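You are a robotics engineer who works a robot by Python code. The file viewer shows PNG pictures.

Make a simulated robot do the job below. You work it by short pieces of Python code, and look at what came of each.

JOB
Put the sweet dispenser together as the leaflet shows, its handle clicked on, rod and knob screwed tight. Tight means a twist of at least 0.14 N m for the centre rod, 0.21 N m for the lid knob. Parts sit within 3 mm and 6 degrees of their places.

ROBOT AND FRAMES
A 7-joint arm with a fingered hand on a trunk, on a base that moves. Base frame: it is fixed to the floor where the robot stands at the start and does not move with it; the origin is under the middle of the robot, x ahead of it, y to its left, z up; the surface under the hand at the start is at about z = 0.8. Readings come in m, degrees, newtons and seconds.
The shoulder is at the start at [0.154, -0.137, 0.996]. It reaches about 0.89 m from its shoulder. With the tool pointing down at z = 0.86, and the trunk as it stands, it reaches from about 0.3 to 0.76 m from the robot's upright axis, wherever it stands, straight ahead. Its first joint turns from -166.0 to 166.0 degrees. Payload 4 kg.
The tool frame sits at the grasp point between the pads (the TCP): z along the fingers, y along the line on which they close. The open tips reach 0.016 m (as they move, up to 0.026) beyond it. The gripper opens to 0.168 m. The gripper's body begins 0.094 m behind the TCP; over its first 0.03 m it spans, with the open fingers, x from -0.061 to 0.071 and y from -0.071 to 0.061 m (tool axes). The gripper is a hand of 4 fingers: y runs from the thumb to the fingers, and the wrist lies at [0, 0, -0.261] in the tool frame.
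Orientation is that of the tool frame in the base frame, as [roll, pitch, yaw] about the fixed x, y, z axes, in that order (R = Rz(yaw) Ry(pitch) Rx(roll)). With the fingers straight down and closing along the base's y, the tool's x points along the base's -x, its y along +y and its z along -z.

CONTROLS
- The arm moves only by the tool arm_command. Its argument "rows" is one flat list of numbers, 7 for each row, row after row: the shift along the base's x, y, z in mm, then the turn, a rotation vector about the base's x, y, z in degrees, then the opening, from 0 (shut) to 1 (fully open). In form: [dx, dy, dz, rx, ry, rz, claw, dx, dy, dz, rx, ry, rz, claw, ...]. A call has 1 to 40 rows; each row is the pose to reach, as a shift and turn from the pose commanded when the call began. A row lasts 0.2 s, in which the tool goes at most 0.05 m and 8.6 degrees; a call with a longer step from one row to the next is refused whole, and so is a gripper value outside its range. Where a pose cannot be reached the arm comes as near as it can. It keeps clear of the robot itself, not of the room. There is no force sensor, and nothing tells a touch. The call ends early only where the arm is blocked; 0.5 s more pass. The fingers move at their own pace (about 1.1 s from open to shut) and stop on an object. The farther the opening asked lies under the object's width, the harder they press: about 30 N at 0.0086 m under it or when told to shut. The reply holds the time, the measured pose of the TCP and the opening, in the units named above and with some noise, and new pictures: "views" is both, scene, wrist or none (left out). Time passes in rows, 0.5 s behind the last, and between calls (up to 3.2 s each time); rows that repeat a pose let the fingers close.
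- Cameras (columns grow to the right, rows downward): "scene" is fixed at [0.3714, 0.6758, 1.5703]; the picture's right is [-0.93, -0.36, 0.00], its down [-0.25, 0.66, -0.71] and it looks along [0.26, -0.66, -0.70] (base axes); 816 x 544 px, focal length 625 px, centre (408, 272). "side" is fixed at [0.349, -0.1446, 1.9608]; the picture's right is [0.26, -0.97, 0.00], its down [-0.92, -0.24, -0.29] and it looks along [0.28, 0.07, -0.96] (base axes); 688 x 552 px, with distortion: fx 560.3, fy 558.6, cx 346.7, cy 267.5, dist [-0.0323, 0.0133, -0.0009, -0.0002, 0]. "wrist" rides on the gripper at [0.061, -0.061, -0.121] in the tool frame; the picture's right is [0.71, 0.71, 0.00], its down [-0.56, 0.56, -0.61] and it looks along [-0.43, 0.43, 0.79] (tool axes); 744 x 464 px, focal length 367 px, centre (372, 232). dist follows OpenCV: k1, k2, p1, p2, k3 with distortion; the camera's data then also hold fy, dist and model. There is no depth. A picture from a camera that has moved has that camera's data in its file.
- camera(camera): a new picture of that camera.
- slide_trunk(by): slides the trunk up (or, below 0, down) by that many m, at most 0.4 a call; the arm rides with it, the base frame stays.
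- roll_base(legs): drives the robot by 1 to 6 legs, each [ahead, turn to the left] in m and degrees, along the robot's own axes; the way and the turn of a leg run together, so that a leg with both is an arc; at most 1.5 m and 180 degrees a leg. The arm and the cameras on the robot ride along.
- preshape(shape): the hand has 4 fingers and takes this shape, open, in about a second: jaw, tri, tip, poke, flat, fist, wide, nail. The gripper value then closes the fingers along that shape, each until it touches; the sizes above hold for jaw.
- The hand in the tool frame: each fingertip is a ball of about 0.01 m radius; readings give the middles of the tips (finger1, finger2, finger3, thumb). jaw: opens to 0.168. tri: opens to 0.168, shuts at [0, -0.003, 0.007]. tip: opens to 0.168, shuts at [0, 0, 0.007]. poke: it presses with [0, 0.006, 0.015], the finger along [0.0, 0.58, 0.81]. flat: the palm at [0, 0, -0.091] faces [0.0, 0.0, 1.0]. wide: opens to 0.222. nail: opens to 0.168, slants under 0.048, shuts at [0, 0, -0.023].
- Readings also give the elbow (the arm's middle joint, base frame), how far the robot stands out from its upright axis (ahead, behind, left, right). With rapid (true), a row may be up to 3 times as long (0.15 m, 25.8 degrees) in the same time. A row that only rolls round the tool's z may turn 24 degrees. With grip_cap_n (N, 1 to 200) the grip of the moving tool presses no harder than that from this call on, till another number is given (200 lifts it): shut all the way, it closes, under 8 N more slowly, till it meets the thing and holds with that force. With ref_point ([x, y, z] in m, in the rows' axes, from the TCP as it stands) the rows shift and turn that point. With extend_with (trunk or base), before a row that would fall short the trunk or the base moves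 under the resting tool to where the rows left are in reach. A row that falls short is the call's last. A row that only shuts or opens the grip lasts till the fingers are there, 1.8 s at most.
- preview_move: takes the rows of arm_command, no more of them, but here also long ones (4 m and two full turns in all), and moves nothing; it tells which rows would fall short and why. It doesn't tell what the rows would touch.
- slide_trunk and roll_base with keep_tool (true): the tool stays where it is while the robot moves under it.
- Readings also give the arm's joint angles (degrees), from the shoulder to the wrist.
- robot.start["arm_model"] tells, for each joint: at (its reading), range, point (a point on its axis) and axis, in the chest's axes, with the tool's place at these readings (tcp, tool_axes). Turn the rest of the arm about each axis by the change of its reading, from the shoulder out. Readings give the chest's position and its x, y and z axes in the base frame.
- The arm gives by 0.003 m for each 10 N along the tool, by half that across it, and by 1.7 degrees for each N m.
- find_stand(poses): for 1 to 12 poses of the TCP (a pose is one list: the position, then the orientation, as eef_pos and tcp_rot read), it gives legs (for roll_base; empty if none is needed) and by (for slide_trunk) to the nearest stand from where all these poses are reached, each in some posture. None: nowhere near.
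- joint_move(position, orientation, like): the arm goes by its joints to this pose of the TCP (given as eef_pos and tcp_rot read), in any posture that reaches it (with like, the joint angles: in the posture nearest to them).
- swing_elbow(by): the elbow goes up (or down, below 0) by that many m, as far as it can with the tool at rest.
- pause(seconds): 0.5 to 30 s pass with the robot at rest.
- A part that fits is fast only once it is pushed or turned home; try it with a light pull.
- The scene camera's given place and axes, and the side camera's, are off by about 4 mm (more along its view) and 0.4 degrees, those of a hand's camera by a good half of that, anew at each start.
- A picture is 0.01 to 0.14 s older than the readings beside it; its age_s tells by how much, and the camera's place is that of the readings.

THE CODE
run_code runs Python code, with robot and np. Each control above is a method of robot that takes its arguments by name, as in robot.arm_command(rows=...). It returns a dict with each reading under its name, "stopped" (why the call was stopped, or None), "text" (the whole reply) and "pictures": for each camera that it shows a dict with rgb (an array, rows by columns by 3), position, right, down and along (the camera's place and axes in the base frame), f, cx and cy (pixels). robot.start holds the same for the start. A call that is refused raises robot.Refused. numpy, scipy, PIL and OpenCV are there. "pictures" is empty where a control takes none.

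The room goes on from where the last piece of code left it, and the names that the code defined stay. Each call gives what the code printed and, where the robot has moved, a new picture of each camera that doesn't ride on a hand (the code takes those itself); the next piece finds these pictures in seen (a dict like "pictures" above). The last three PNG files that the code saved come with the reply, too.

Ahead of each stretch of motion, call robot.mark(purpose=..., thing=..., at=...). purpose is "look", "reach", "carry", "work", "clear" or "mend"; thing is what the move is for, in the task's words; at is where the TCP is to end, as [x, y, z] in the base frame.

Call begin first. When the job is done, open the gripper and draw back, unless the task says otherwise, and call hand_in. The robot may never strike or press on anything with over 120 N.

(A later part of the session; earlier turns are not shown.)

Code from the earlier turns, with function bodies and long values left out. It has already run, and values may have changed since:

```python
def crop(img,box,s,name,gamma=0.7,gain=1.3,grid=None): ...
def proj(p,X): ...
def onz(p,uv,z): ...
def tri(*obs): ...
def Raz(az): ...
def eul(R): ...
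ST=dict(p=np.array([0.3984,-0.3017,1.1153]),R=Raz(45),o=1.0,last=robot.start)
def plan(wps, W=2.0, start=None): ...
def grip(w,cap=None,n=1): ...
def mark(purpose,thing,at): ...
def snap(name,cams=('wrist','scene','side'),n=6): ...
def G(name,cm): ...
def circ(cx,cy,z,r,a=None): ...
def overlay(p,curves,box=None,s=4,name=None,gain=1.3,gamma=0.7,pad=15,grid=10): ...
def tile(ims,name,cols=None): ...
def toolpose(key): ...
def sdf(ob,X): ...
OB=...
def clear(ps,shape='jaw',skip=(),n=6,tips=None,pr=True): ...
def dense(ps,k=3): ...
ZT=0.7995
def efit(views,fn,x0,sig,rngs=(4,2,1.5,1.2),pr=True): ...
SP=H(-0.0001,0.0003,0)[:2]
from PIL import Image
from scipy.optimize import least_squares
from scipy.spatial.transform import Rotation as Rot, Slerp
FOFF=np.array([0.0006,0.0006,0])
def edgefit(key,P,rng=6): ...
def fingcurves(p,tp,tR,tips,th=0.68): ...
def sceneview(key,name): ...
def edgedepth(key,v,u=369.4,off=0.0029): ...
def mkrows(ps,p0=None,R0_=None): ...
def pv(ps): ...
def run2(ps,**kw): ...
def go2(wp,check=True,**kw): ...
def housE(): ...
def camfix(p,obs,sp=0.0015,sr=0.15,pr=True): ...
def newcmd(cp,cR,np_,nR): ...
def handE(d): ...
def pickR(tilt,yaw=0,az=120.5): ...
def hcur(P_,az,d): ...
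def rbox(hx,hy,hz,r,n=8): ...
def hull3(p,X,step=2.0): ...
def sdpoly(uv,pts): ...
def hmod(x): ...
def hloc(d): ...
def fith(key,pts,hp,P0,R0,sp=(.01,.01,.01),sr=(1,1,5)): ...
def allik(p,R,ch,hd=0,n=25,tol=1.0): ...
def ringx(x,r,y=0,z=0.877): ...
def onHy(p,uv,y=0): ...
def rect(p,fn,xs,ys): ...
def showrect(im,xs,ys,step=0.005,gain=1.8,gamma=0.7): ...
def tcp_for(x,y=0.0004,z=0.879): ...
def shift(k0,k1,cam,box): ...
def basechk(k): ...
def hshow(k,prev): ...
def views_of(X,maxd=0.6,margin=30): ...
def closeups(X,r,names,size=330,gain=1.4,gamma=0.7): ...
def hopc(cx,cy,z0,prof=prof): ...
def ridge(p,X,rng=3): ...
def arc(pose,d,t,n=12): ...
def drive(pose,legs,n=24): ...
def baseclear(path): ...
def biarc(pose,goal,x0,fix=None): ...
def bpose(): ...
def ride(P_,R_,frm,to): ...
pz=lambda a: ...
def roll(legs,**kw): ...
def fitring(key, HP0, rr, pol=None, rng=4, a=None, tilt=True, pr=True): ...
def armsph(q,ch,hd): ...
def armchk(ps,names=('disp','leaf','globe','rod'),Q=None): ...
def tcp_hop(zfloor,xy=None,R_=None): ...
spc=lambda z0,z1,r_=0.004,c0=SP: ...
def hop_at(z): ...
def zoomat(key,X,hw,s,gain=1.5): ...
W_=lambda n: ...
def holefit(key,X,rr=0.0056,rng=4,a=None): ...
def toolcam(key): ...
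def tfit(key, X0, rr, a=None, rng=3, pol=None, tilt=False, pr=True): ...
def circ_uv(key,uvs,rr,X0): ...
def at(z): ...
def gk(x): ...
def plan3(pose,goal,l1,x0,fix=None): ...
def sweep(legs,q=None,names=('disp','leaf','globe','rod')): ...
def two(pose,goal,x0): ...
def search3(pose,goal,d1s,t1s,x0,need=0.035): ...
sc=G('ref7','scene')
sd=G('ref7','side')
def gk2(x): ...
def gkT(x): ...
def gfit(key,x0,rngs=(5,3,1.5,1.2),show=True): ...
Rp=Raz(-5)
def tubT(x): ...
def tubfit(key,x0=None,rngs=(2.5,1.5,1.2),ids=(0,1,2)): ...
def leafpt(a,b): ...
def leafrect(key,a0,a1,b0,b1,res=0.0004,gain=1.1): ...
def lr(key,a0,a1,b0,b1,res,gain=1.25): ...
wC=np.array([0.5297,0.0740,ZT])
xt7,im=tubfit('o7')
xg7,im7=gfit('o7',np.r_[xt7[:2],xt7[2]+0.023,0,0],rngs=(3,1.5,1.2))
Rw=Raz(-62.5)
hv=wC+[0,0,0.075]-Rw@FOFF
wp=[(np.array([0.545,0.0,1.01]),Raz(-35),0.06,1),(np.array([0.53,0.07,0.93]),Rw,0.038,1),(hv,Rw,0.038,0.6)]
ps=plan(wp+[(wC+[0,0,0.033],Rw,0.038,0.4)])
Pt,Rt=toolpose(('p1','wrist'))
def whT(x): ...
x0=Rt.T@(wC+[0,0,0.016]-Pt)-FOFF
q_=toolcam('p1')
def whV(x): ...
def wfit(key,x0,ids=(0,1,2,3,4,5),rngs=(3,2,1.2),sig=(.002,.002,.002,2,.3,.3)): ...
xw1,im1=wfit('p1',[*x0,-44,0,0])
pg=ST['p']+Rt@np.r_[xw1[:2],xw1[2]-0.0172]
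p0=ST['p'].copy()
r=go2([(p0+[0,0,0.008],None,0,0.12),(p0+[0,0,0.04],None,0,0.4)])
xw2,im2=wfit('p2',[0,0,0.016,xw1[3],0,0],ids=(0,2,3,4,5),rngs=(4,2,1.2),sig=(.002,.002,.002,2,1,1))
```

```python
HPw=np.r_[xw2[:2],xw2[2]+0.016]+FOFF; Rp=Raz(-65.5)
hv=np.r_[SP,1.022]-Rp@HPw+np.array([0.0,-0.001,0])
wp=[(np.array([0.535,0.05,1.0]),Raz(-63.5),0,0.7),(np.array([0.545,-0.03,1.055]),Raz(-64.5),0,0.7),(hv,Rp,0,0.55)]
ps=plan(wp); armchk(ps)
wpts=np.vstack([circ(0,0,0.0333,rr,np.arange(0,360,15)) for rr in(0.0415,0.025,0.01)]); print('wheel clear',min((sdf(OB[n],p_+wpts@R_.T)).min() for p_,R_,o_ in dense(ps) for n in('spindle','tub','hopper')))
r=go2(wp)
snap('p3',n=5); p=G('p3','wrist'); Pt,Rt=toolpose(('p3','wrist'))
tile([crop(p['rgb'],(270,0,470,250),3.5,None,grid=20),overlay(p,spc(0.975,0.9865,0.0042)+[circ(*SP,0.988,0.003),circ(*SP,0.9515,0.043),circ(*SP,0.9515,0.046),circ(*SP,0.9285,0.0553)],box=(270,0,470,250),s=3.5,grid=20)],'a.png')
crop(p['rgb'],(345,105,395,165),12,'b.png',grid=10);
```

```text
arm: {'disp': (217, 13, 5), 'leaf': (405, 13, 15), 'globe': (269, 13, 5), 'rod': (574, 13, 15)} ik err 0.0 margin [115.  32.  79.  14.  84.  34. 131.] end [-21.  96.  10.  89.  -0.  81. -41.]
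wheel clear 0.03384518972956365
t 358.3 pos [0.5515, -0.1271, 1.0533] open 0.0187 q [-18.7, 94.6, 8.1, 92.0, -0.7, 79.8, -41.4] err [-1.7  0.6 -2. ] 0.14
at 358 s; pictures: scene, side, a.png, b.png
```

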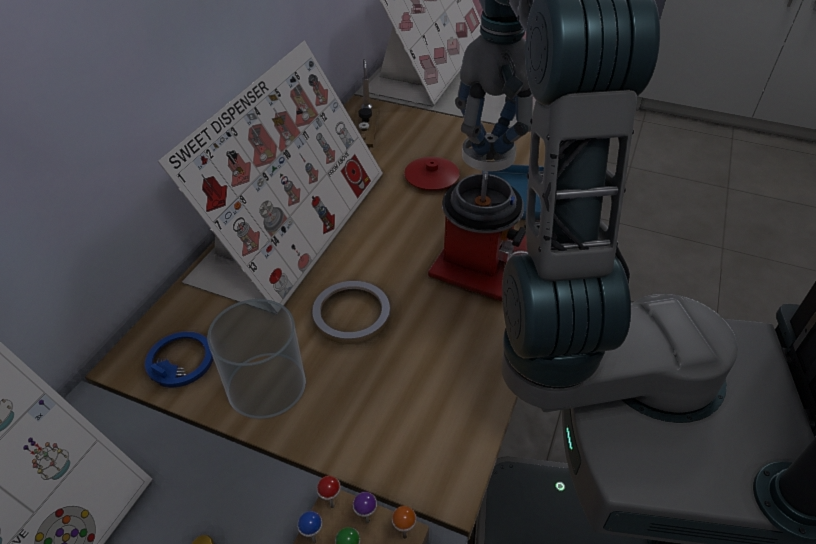

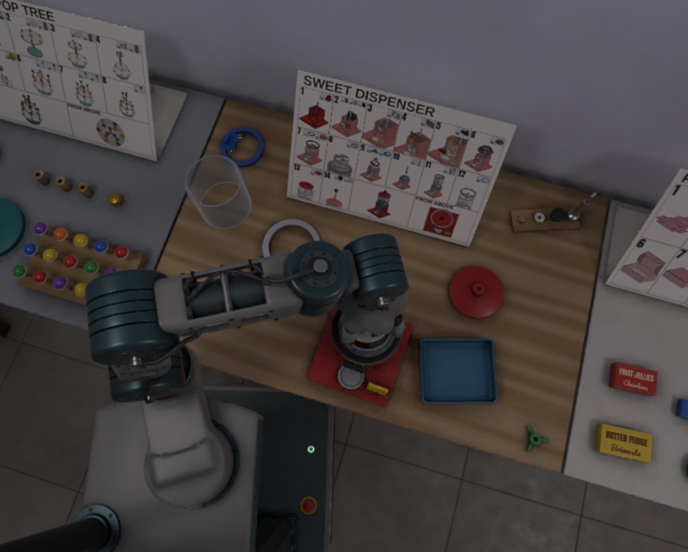

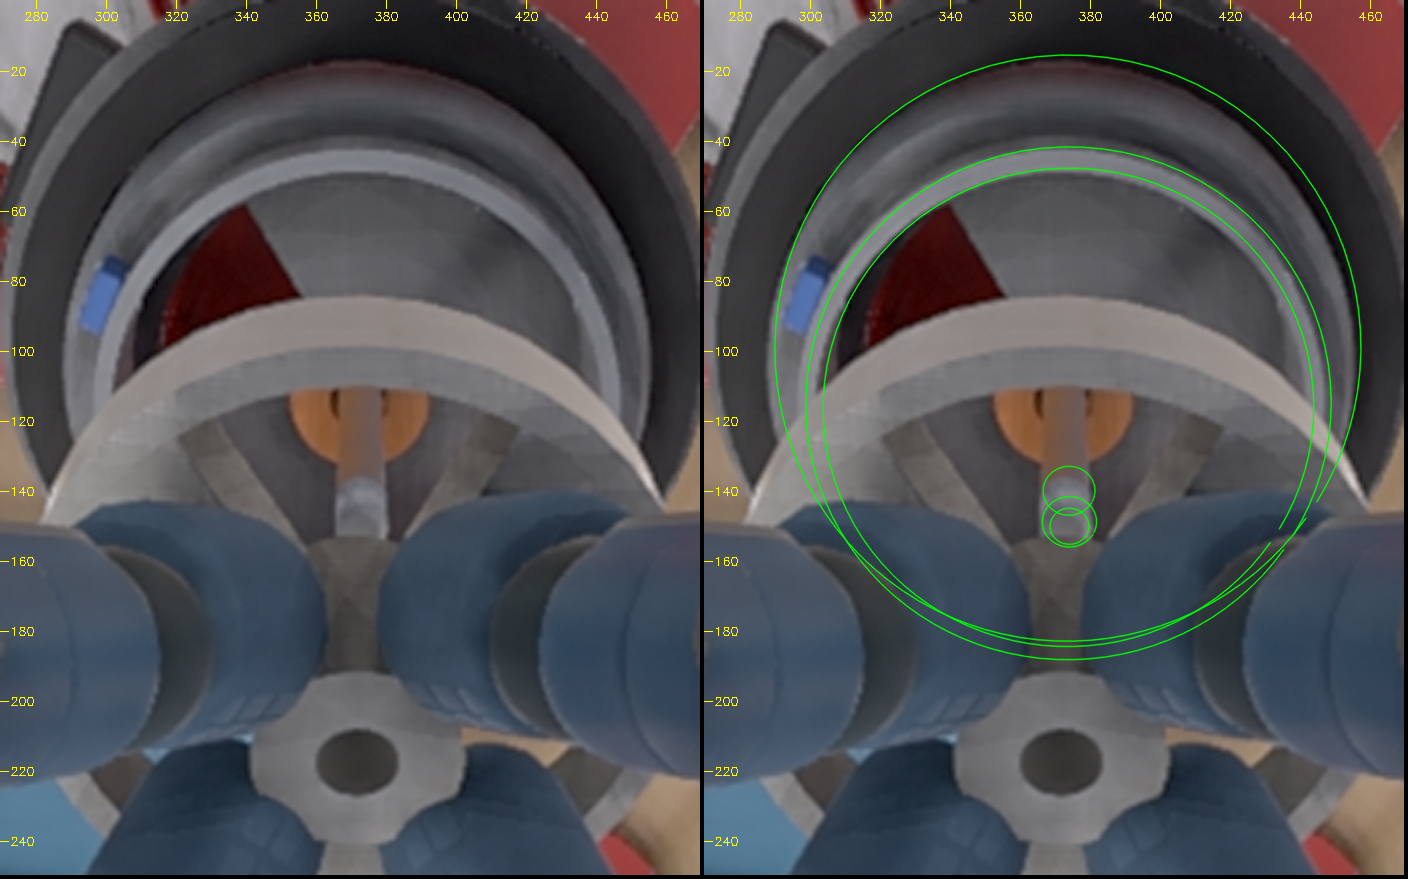

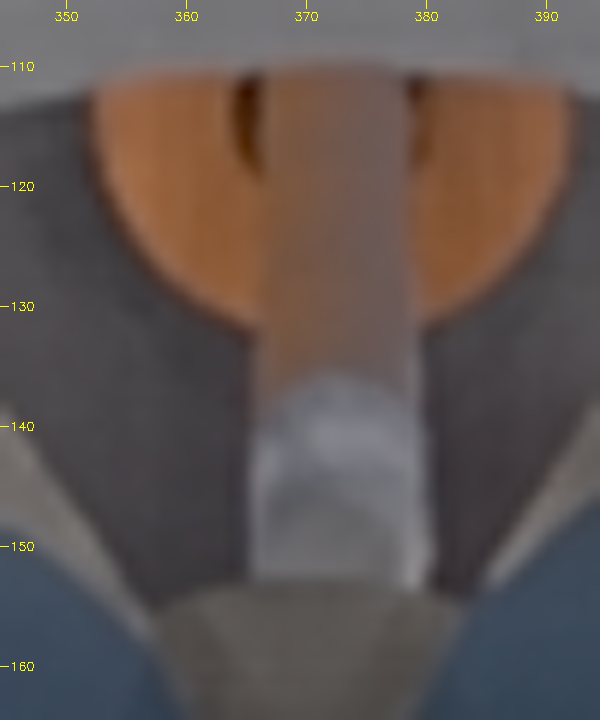

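```python
q_=toolcam('p3')
def tubN(x): return [circ(x[0],x[1],x[2],rr,-45+np.arange(-80,81,3)) for rr in(0.043,0.046)]
x0=Rt.T@(np.r_[SP,0.9515]-Pt)-FOFF
xt=efit([(q_,[0,1])],tubN,x0+[-0.001,0,0],[.003,.003,.001],rngs=(2.2,1.5,1.2)); print('tub',(xt*1e3).round(1),'fk',(x0*1e3).round(1))
xs_=onz(q_,(372.9,151.4),xt[2]-0.0365); print('spindle tip',(xs_*1e3).round(1))
xw3,im=wfit('p3',xw2,ids=(0,2,3,4,5),rngs=(2,1.2),sig=(.001,.001,.001,2,1,1))
bore=np.array(xw3[:3])+Rot.from_rotvec(np.radians([xw3[4],xw3[5],0])).apply([0,0,0.016]); print('bore bottom',(bore*1e3).round(1))
print('hole top',(onz(q_,(371.6,217.5),xw3[2]-0.016)*1e3).round(1))
```

```text
efit med px 0.26 [(0, 52, 0.3), (1, 54, -0.3)]
tub [ -2.1   3.  102.8] fk [ -1.    3.7 103.5]
spindle tip [-1.8  3.8 66.3]
efit med px 0.1 [(0, 26, 0.1), (2, 17, -0.9), (3, 90, 0.1), (4, 5, -0.0), (5, 6, 0.0)]
p3 wheel top centre [-0.2  1.  17.2] phase,tilt [-46.5   1.4   0.3]
bore bottom [-0.1  0.6 33.2]
hole top [-0.2  1.3  1.2]
at 358 s; pictures: none, as the robot has not moved
```

```python
tgt=np.array([-0.0019,0.0034,0.0663]); bb=np.array([-0.0001,0.0007,0.0333])
axw=np.array([0.1,-0.55,32.]); axw/=np.linalg.norm(axw); aw=Rt@axw
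dRw=Rot.from_rotvec(np.cross(aw,[0,0,-1.])).as_matrix(); print(np.degrees(Rot.from_matrix(dRw).as_rotvec()))
Xtip=Pt+Rt@(tgt+FOFF); off=ST['p']-Pt; Rq=dRw@ST['R']
def wat(h): return Xtip+[0,0,h]-dRw@Rt@(bb+FOFF)+off      # h: wheel's underside above the spindle's tip
r=go2([(wat(0.008),Rq,0,0.3),(wat(-0.004),Rq,0,0.07),(wat(-0.022),Rq,0,0.2)])
snap('p4',('wrist',),4); print(r['fingertips'])
xw4,im=wfit('p4',xw3,ids=(0,2,3,4,5),rngs=(3,1.2),sig=(.001,.001,.002,2,1,1)); Image.fromarray(im).save('a.png')
```

```text
[-0.37255902 -0.68976031  0.        ]
t 360.6 pos [0.5542, -0.1303, 0.9994] open 0.0196 q [-24.1, 100.1, 13.4, 96.1, -1.6, 69.9, -40.6] err [-0.6 -0.1 -0.9] 0.26
[[0.0186, -0.0002, 0.0056], [0.0, 0.0192, 0.0076], [-0.0169, 0.0002, 0.0065], [0.0001, -0.017, 0.006]]
efit med px 0.1 [(0, 25, 0.2), (2, 18, -0.7), (3, 90, 0.1), (4, 5, 0.0), (5, 5, -0.0)]
p4 wheel top centre [-0.1  0.8 17. ] phase,tilt [-46.7   1.9   0.5]
at 361 s; pictures: scene, side, a.png
```

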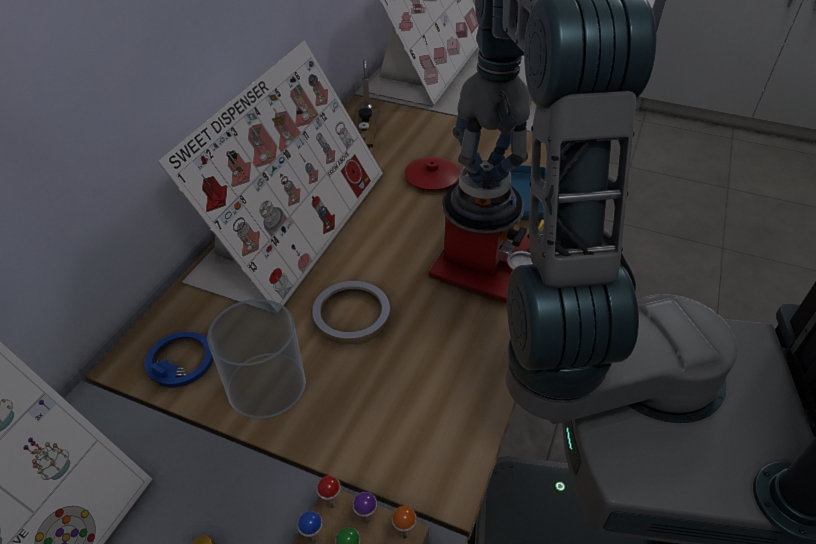

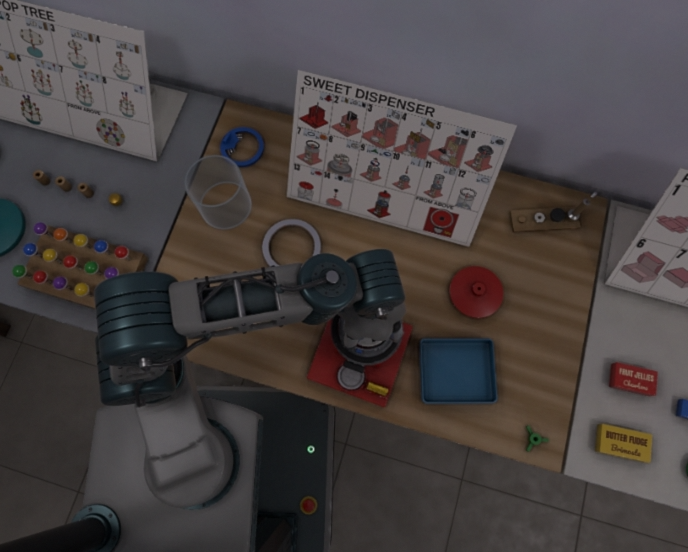

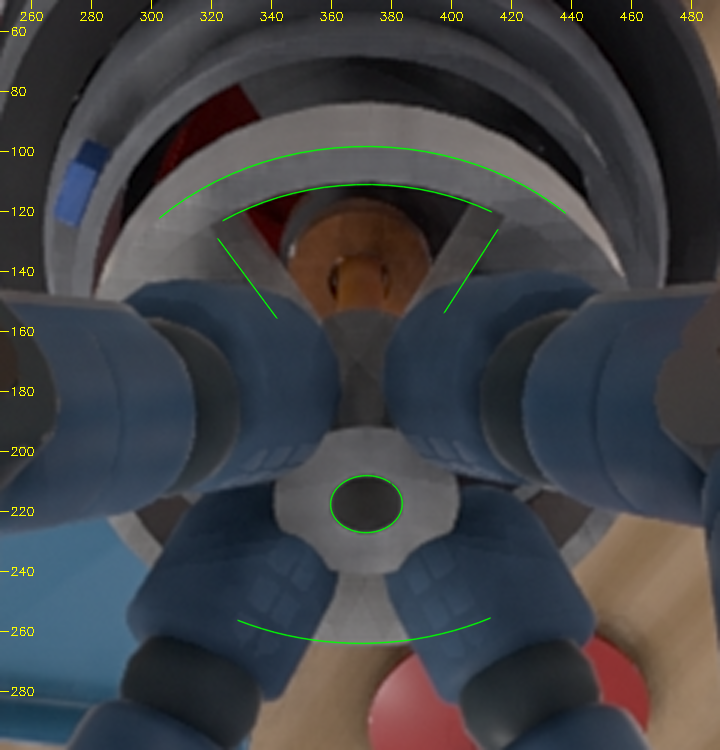

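```python
r=go2([(wat(-0.034),Rq,0,0.2),(wat(-0.052),Rq,0,0.14),(wat(-0.0595),Rq,0,0.07)])
snap('p5',n=4); print(r['fingertips']); q_=toolcam('p5'); Pt5,Rt5=toolpose(('p5','wrist'))
xw5,im=wfit('p5',xw4,ids=(0,2,3,4,5),rngs=(3,1.2),sig=(.001,.001,.002,2,1,1))
x0=np.r_[xw5[:2],xw5[2]-0.006]; xt=efit([(q_,[0,1])],lambda x:[circ(x[0],x[1],x[2],rr,-45+np.arange(-50,51,3)) for rr in(0.043,0.046)],x0,[.0005,.0005,.003],rngs=(3,1.5,1.2)); print('tub',(xt*1e3).round(1),'fk',((Rt5.T@(np.r_[SP,0.9515]-Pt5)-FOFF)*1e3).round(1))
overlay(q_,whV(xw5)+tubN(xt),box=(220,30,520,330),s=3,name='a.png',grid=20);
```

```text
t 362.5 pos [0.554, -0.1308, 0.9612] open 0.0196 q [-25.0, 100.9, 16.2, 99.8, -1.2, 63.3, -40.9] err [-0.8 -0.6 -1.6] 0.26
[[0.0186, -0.0002, 0.0056], [0.0, 0.0192, 0.0076], [-0.0169, 0.0002, 0.0065], [0.0001, -0.017, 0.006]]
efit med px 0.25 [(0, 15, 0.4), (2, 18, -0.2), (3, 43, -0.1), (4, 4, -0.3), (5, 6, 0.2)]
p5 wheel top centre [ 0.2  0.8 17.2] phase,tilt [-47.    1.8   0.7]
efit med px 0.21 [(0, 34, 0.1), (1, 28, -0.2)]
tub [ 0.3  0.  11.2] fk [ 1.1 -0.8 11.6]
at 363 s; pictures: scene, side, a.png
```

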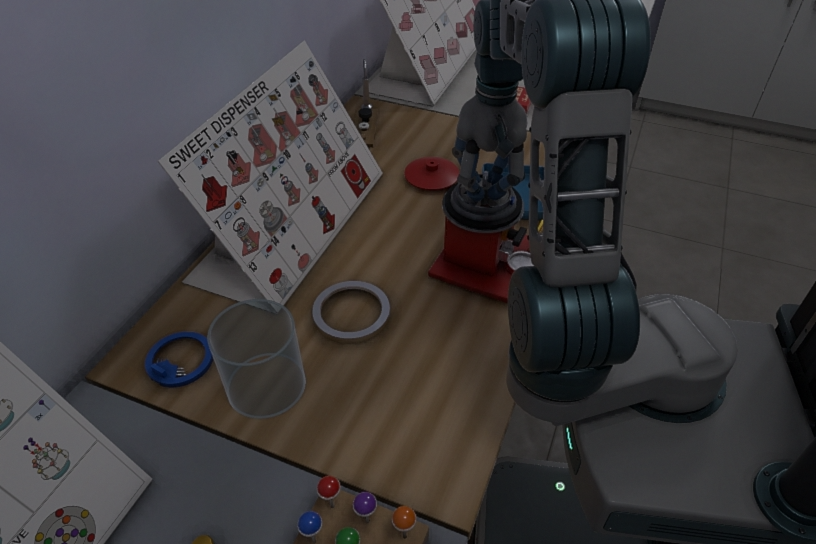

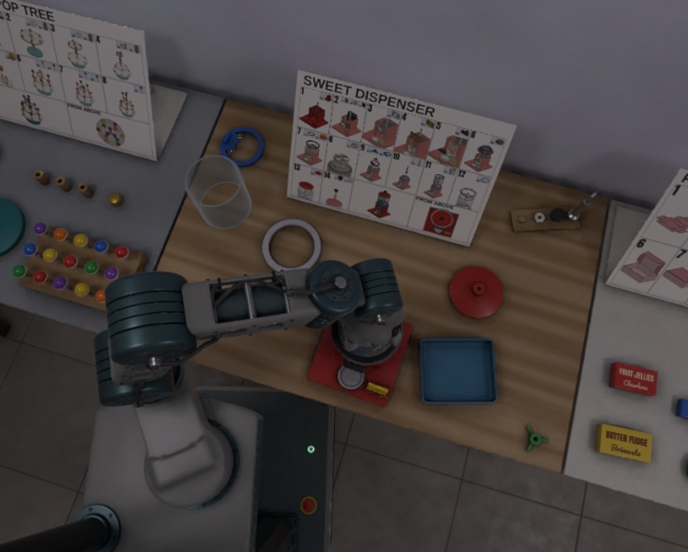

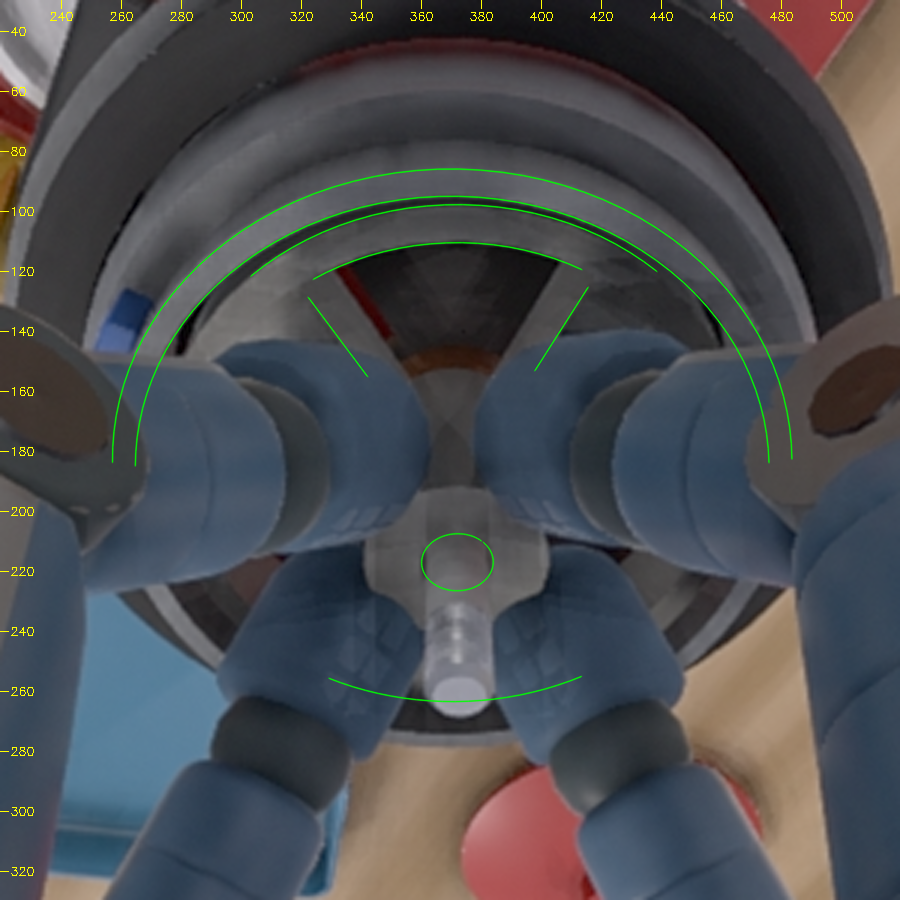

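```python
vs=views_of([0.917,0.258,0.81],0.8,10); print([(v[0],v[1],v[3]) for v in vs])
tile(closeups([0.917,0.258,0.812],0.065,[v[0] for v in vs[:15]],size=260,gain=1.6,gamma=0.7),'a.png',5)
xs=np.arange(0.07,-0.07,-0.00025)
tile([showrect(rect(q_,lambda a,b:np.array([0.917+a,0.258+b,0.812]),xs,xs),xs,xs,0.01,gain=2.3) for q_ in(sd,sc)]+[crop(sc['rgb'],(138,325,222,395),8,None,gamma=0.6,gain=2.6,grid=10),crop(sd['rgb'],(212,120,272,175),10,None,gamma=0.6,gain=2.6,grid=10)],'b.png',2)
```

```text
[('o1', np.float64(0.446), 21), ('o6', np.float64(0.634), 23), ('n6', np.float64(0.641), 24), ('i2', np.float64(0.643), -8), ('i1', np.float64(0.645), -8), ('o5', np.float64(0.65), 26), ('i0', np.float64(0.666), -8), ('o7', np.float64(0.668), 29), ('m5', np.float64(0.675), 31), ('n5', np.float64(0.677), 30), ('ch8', np.float64(0.68), 14), ('n7', np.float64(0.68), 31), ('ch7', np.float64(0.694), 18), ('ch6', np.float64(0.698), 19), ('ch5', np.float64(0.702), 19), ('ch9', np.float64(0.704), 14), ('k1', np.float64(0.706), 14)]
at 363 s; pictures: a.png, b.png
```

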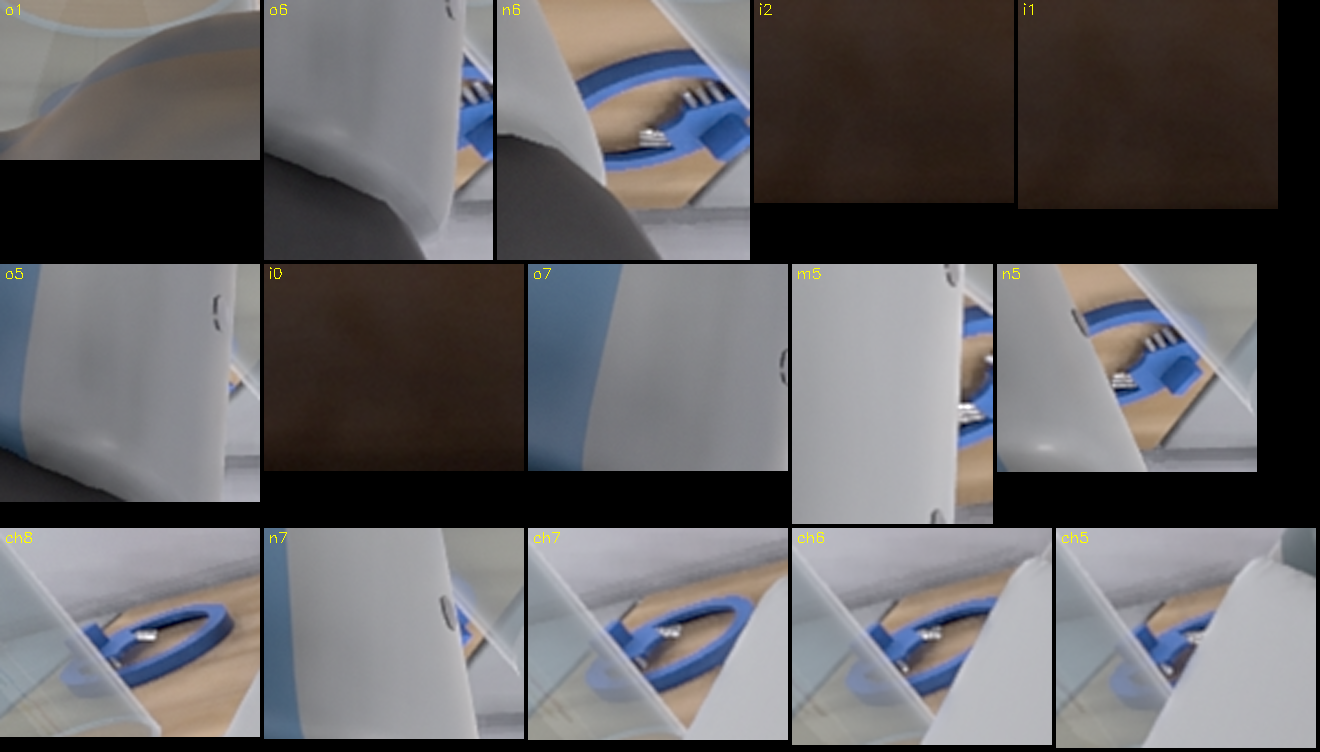

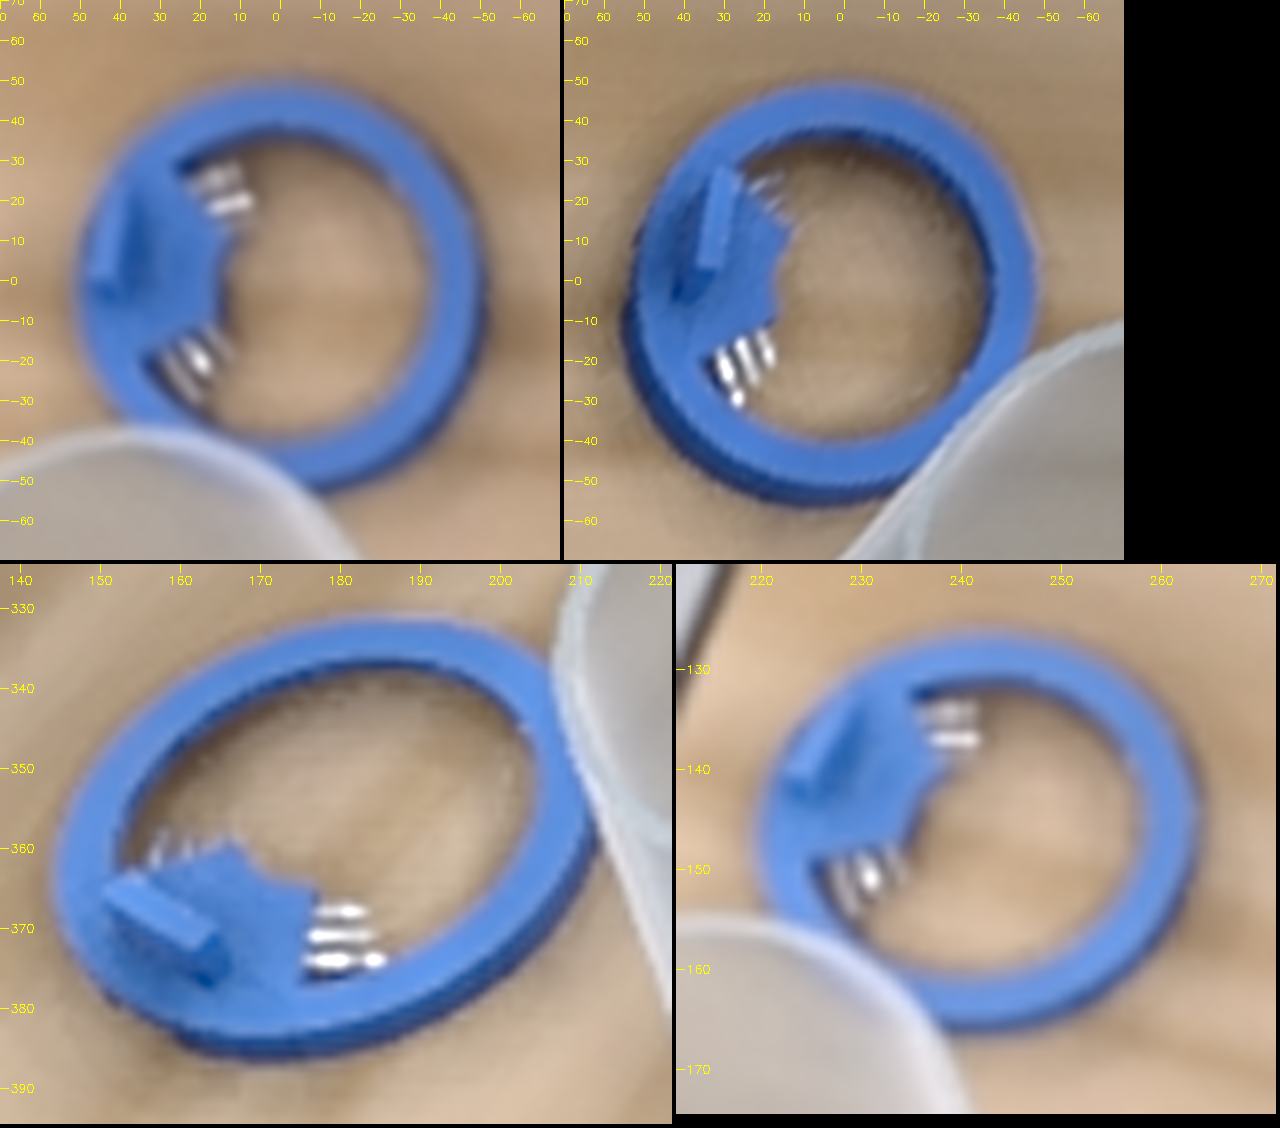

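```python
def ringfit2(x0,cams,fn,sig,rngs=(2.5,1.5,1.2)): return efit([(c_,ids) for c_,ids in cams],fn,x0,sig,rngs=rngs)
fnb=lambda x:[circ(x[0],x[1],x[2],x[3],np.arange(-100,61,4)),circ(x[0],x[1],x[2],x[4],np.arange(150,260,4)),circ(x[0],x[1],x[2],x[3],np.arange(-10,120,4))]
xb=ringfit2([0.9165,0.258,0.810,0.0495,0.039],[(sc,[0,1]),(sd,[2,1])],fnb,[.003,.003,.003,.002,.002]); print(xb.round(4))
print('tab top ends',tri((sc,(152.3,364)),(sd,(228.8,132.6))),tri((sc,(163.2,371.3)),(sd,(223.3,141.3))))
# globe rim
x=np.array([0.769,0.247,0.926,0.0575])
for it in range(3):
    obs=[(q_,)+ridge(q_,circ(*x),rg) for q_,rg in((sd,2),(sc,2.5))]
    s=least_squares(lambda y:np.concatenate([(((proj(q_,circ(*y))-e)*n).sum(1))[ok] for q_,e,n,ok in obs]),x,loss='cauchy',f_scale=0.4,x_scale=1e-3); x=s.x
print('globe rim',x.round(4),[int(o[3].sum()) for o in obs]); glb=x.copy()
tile([overlay(q_,[circ(*x,np.arange(0,361,4)),circ(x[0],x[1],ZT,x[3],np.arange(0,361,4)),circ(*xb[:3],xb[3]),circ(*xb[:3],xb[4])],s=s_,gain=2.2,pad=8) for q_,s_ in((sc,4.3),(sd,5.5))],'a.png')
print('neighbour leaflet corners',onz(sd,(157,157),ZT).round(3),tri((sd,(143,35)),(sc,(0,342))),onz(sc,(153,481),ZT).round(3))
```

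```text
efit med px 0.06 [(0, 41, 0.0), (1, 28, 0.0), (2, 33, -0.1), (1, 25, -0.0)]
[0.9167 0.2595 0.8109 0.05   0.0397]
tab top ends (array([0.9343, 0.2931, 0.825 ]), [[0.1, 0.0], [-0.0, -0.0]]) (array([0.9102, 0.2984, 0.8248]), [[0.4, 0.2], [-0.0, -0.3]])
globe rim [0.7691 0.2509 0.9261 0.0563] [34, 45]
neighbour leaflet corners [0.843 0.444 0.799] (array([0.9728, 0.4379, 1.0388]), [[1.5, 8.4], [-14.7, -6.0]]) [0.832 0.438 0.8  ]
at 363 s; pictures: a.png
```

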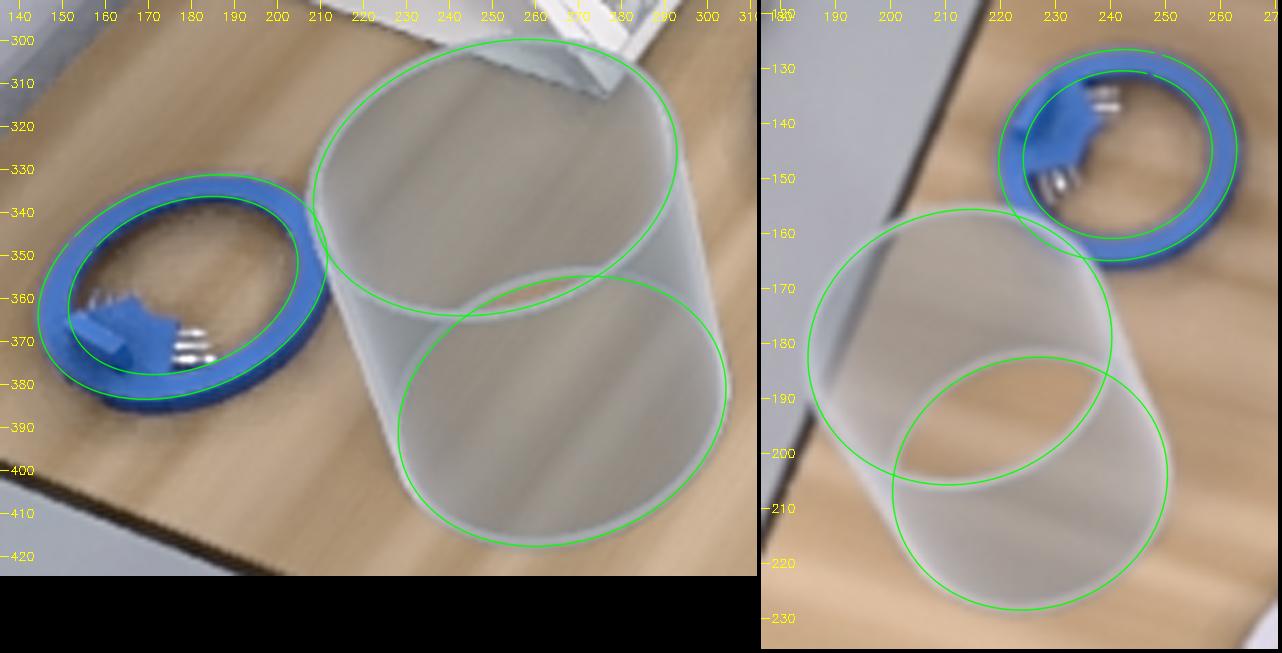

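```python
OB['globe']=('cyl',0.769,0.2505,0.8,0.9265,0.058); OB.pop('wheel',None); OB.pop('bluetab',None)
OB['leaf2']=('box',np.array([0.92,0.65,0.93]),np.eye(3),np.array([0.09,0.21,0.14])); OB['wall']=('box',np.array([1.14,0,1.2]),np.eye(3),np.array([0.1,2,1.]))
bC=np.array([0.9167,0.2595,ZT]); OB['blue']=('cyl',bC[0],bC[1],0.8,0.8105,0.05)
mark('clear','wheel',ST['p']+[0,0,0.07])
p0=ST['p'].copy(); r=grip(0.034)
r=go2([(p0+[0,0,0.03],Rq,0.034,0.5),(p0+[0,0,0.065],Rp,0.07,0.8)])
snap('p6',('wrist',),4); q_=toolcam('p6'); xt,im=tubfit('p6',ids=(0,1,2))
xw6=efit([(q_,[0,2,4,5])],whV,[xt[0],xt[1],xt[2]+0.006,-46,0,0],[.001,.001,.002,2,.3,.3],rngs=(2.5,1.5,1.2)); print('wheel top under rim',(xw6[2]-xt[2])*1e3,'phase',xw6[3],'pocket bearing',eul(toolpose(('p6','wrist'))[1])[2]+225-360+180-(xw6[3]+45)-120)
overlay(q_,whV(xw6)+tubT(xt),s=4,name='a.png',grid=20)
Rb=Raz(-100); hv=bC+[0,0,0.06]-Rb@FOFF
mark('reach','blue ring',bC+[0,0,0.016])
wp=[(np.array([0.76,0.13,1.03]),Raz(-85),0.11,1),(np.array([0.905,0.255,0.975]),Rb,0.118,1),(hv,Rb,0.118,0.7)]
ps=plan(wp+[(bC+[0,0,0.016],Rb,0.116,0.3)]); armchk(ps); clear(dense(ps),n=6); print(pv(ps)[:60])
```

```text
t 363.9 pos [0.5539, -0.1307, 0.9612] rot [179.2, 0.0, 69.3] open 0.0357 q [-25.0, 100.8, 16.2, 99.8, -1.2, 63.4, -40.9] stopped None err mm [-0.9 -0.5 -1.6] deg 0.23
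tips [[0.0246, -0.0002, 0.005], [0.0004, 0.0244, 0.0062], [-0.0243, -0.0001, 0.0061], [-0.0008, -0.0259, 0.0064]]
t 365.6 pos [0.5551, -0.1311, 1.0271] open 0.0691 q [-21.6, 97.1, 11.3, 93.3, -0.4, 75.2, -41.4] err [ 0.3 -0.9 -0.7] 0.22
efit med px 0.25 [(0, 70, 0.3), (1, 37, -0.2), (2, 43, -0.2)]
p6 tub rim centre in tool [ 0.1 -0.8 75.6] H [-0.0021  0.0001  0.9526]
efit med px 0.1 [(0, 19, 0.2), (2, 19, -0.2), (4, 10, -0.1), (5, 10, 0.0)]
wheel top under rim 6.041184385493239 phase -47.745378856846735 pocket bearing -2.7616758650131032
arm: {'disp': (217, 21, 5), 'leaf': (78, 21, 15), 'globe': (100, 21, 15), 'rod': (695, 21, 15)} ik err 0.0 margin [127.  39.  49.  34.  84.  26. 110.] end [-21.  28.  69.  39.  -0.  72.  61.]
clear: table -1.2(r65,f0), blue 7.8(r65,f0), globe 17.8(r50,f2), apron 23.3(r65,f0), spindle 24.8(r5,f2), leaf 38.3(r34,f1)
every row is in reach
fingertips at the last pose, as now be
at 366 s; pictures: scene, side, a.png
```

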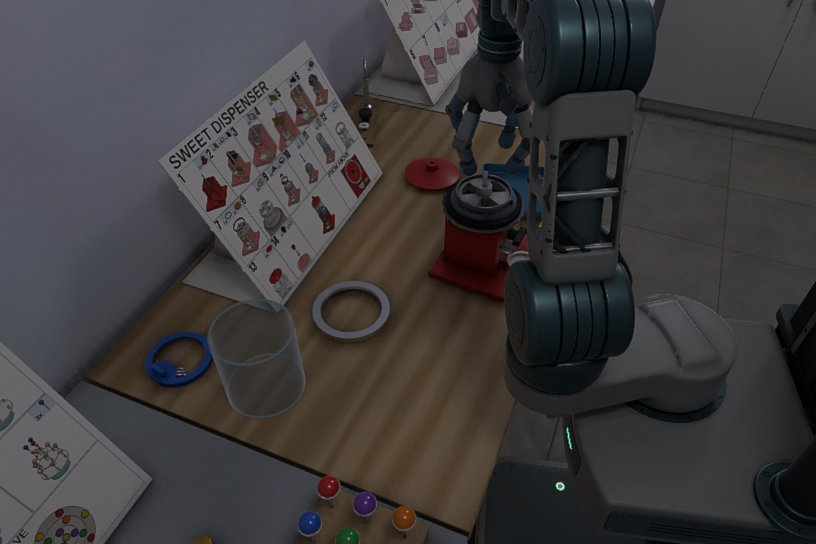

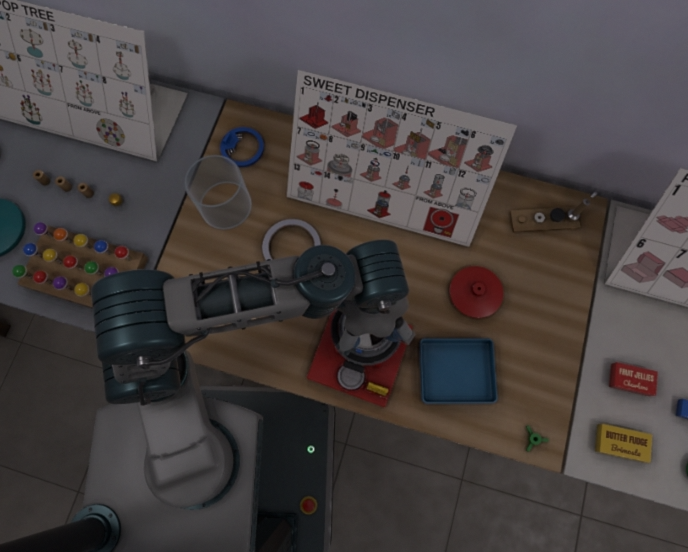

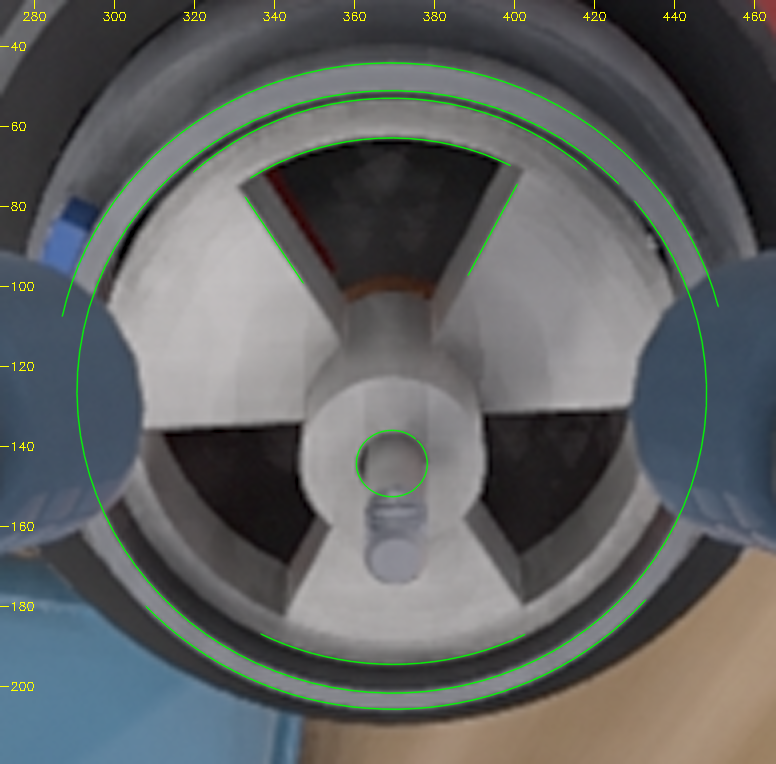

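```python
r=go2(wp)
snap('q1',n=5); p=G('q1','wrist'); Pt,Rt=toolpose(('q1','wrist')); print(ST['p']-Pt)
overlay(p,[circ(*bC[:2],0.8105,0.05),circ(*bC[:2],0.8105,0.0397),circ(*bC[:2],ZT,0.05)],box=(220,10,520,270),s=4,name='a.png',grid=10,gain=1.4);
```

```text
t 369.7 pos [0.9151, 0.2595, 0.8584] open 0.1173 q [-18.9, 25.0, 62.7, 42.8, 0.3, 74.6, 61.6] err [-0.8 -0.1 -1.1] 0.44
[ 0.00077819 -0.00272277  0.00063753]
at 370 s; pictures: scene, side, a.png
```

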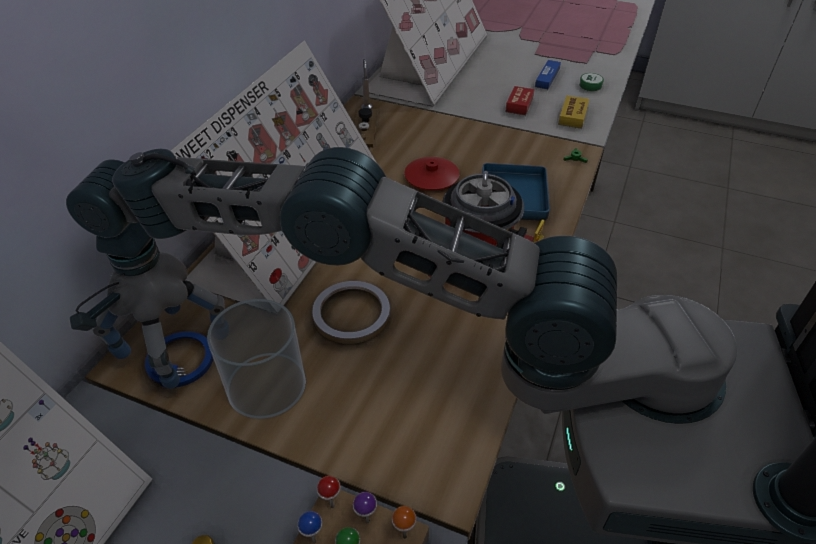

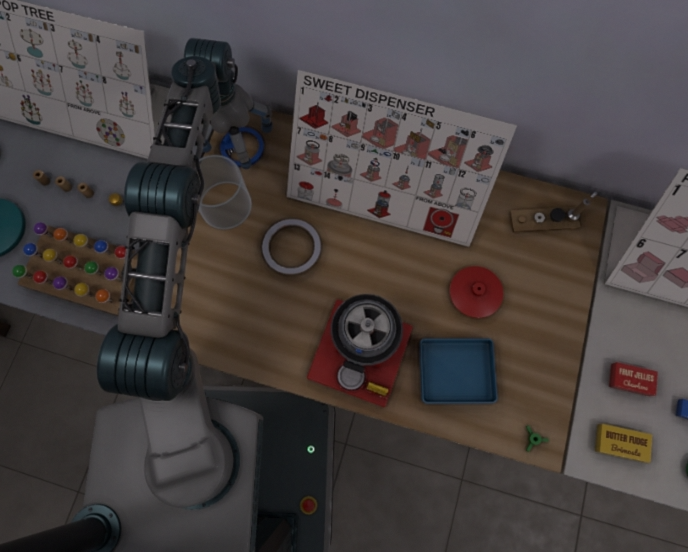

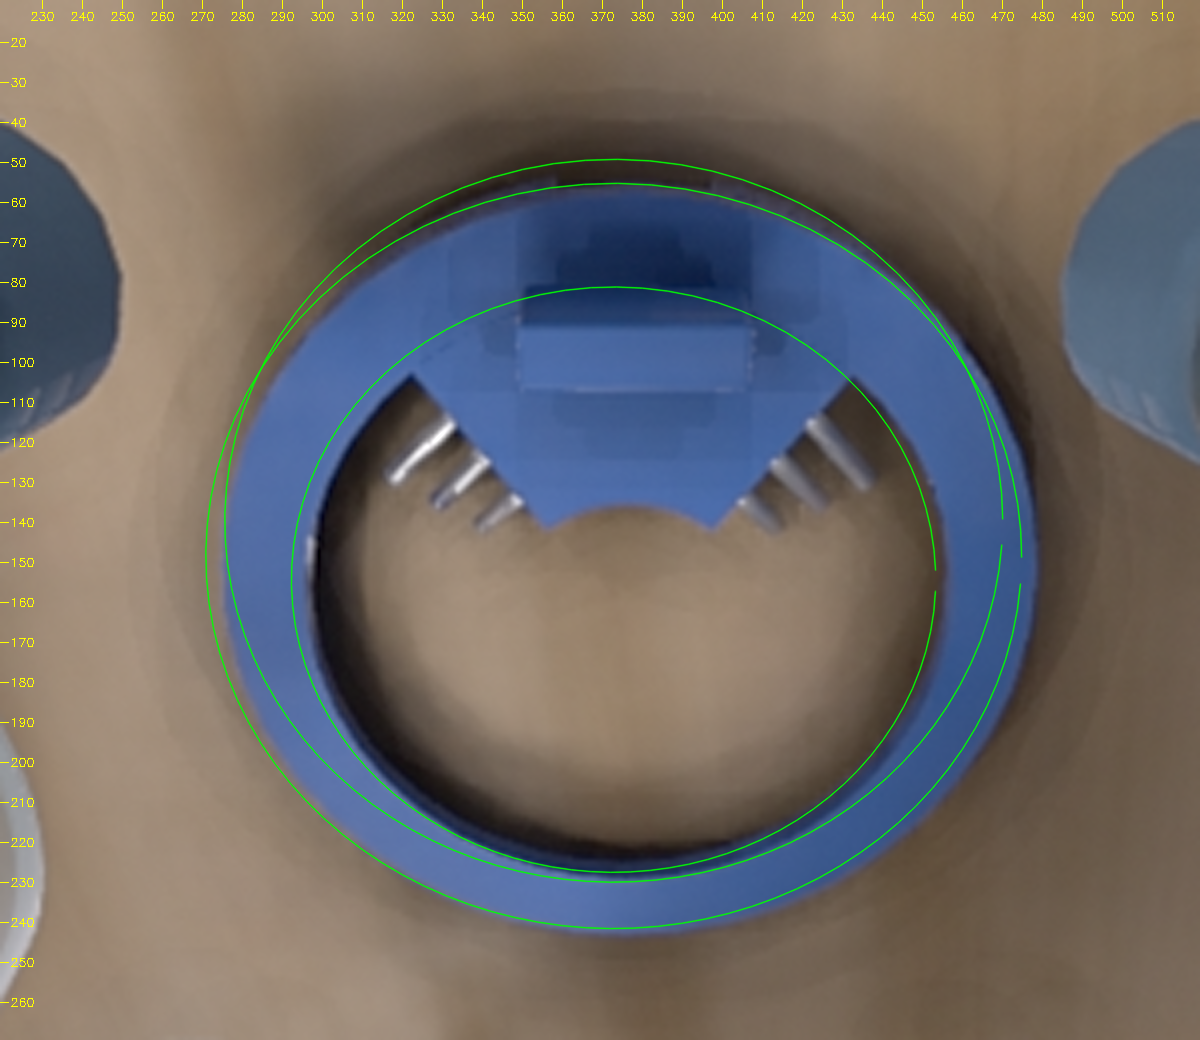

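```python
def blT(x):
    cx,cy,zt,ph,ax,ay=x[:6]; ro,ri,sa=(x[6:9] if len(x)>6 else BLD); R_=Rot.from_rotvec(np.radians([ax,ay,0])).as_matrix(); o=np.array([cx,cy,zt])
    cur=[circ(0,0,0,ro,135+np.arange(-30,31,2)),circ(0,0,0,ro,45+np.arange(-25,31,2)),circ(0,0,0,ro,225+np.arange(-30,26,2)),circ(0,0,0,ri,135+np.arange(-80,81,3)),circ(0,0,0,ro,-45+np.arange(-30,31,3))]
    for s_ in(-sa,sa): cur.append(np.outer(np.linspace(0.017,0.037,14),[np.cos(np.radians(ph+s_)),np.sin(np.radians(ph+s_)),0]))
    cur.append(circ(0,0,0,0.015,ph+np.arange(-30,31,5)))
    return [o+cv@R_.T for cv in cur]
q_=toolcam('q1'); x0=Rt.T@(np.r_[bC[:2],0.8105]-Pt)-FOFF+[0.0006,0.0022,0.0005]
xb=efit([(q_,list(range(8)))],blT,[*x0,-45,0,0,0.05,0.039,38],[.002,.002,.002,2,.2,.2,.0001,.001,3],rngs=(3,2,1.2)); print((xb[:3]*1e3).round(1),xb[3:].round(4),'fk',(x0*1e3).round(1)); BLD=xb[6:9].copy()
overlay(q_,blT(xb),box=(260,40,490,260),s=4,name='a.png',grid=10,gain=1.4);
```

```text
efit med px 0.08 [(0, 31, -0.0), (1, 28, -0.0), (2, 28, -0.0), (3, 53, -0.0), (4, 14, 0.0), (5, 14, 0.0), (6, 14, -0.0), (7, 0, None)]
[ 0.   4.6 48.3] [-44.8832  -0.0069   0.0281   0.05     0.0397  38.3382] fk [-0.1  4.8 48.9]
at 370 s; pictures: a.png
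```

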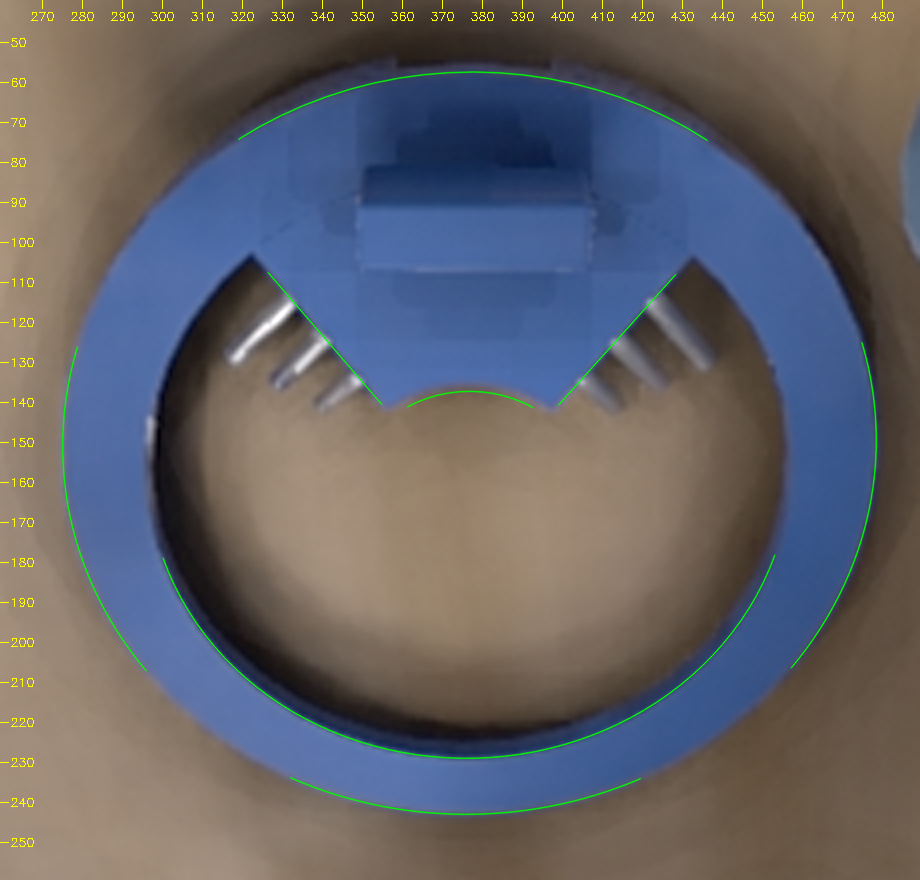

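```python
pg=ST['p']+Rt@np.r_[xb[:2],xb[2]-0.0056]
r=go2([(pg+[0,0,0.014],Rb,0.114,0.4),(pg,Rb,0.112,0.14)])
snap('q2',('wrist',),3); print(r['fingertips'])
def bfit(key,x0,rngs=(3,2,1.2),sig=(.002,.002,.002,2,1,1),ids=(0,1,2,3,4,5,6)):
    q_=toolcam(key); x=efit([(q_,list(ids))],blT,x0,sig,rngs=rngs,pr=False); print(key,'ring top centre',(x[:3]*1e3).round(1),'phase,tilt',x[3:].round(1)); return x,overlay(q_,blT(x),box=(190,30,550,320),s=3,grid=20,gain=1.3)
xb2,im=bfit('q2',[0,0,0.0056,-45,0,0],rngs=(5,3,1.2))
ok=np.hypot(*xb2[:2])<0.003 and xb2[2]<0.008
if ok:
    r=grip(0.0,cap=12)
    mark('carry','blue ring',np.r_[SP,0.961])
    p0=ST['p'].copy()
    r=go2([(p0+[0,0,0.007],None,0,0.1),(p0+[0,0,0.03],None,0,0.3)])
    snap('q3',('wrist',),4); print(r['fingertips']); xb3,im=bfit('q3',xb2)
Image.fromarray(im).save('a.png')
```

```text
t 371.2 pos [0.9175, 0.2556, 0.8166] open 0.1126 q [-18.1, 24.5, 67.1, 43.0, 0.2, 69.9, 61.5] err [-0.9 -0.2 -0.2] 0.37
[[0.0651, -0.0005, 0.007], [0.001, 0.0647, 0.0068], [-0.0657, 0.0001, 0.0071], [0.0007, -0.0656, 0.0073]]
q2 ring top centre [-0.9 -0.2  6.6] phase,tilt [-44.8  -0.1   0.1]
t 372.2 pos [0.9176, 0.2559, 0.8168] rot [180.0, -0.1, 35.2] open 0.0965 q [-18.1, 24.5, 67.1, 43.0, 0.1, 69.9, 61.6] stopped None err mm [-0.8  0.1 -0. ] deg 0.22
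tips [[0.0587, 0.0001, 0.0067], [0.0001, 0.0587, 0.0067], [-0.0586, 0.0003, 0.0073], [0.0, -0.0573, 0.0076]]
t 373.8 pos [0.9179, 0.2569, 0.8455] open 0.0929 q [-17.6, 23.8, 64.2, 42.7, 0.3, 73.2, 61.6] err [-0.5  1.1 -1.3] 0.2
[[0.0553, 0.0004, 0.0068], [0.0003, 0.0574, 0.0057], [-0.0568, 0.0003, 0.0071], [-0.0005, -0.0555, 0.0052]]
q3 ring top centre [-1.2  0.8  6.8] phase,tilt [-45.    0.2  -0.4]
at 374 s; pictures: scene, side, a.png
```

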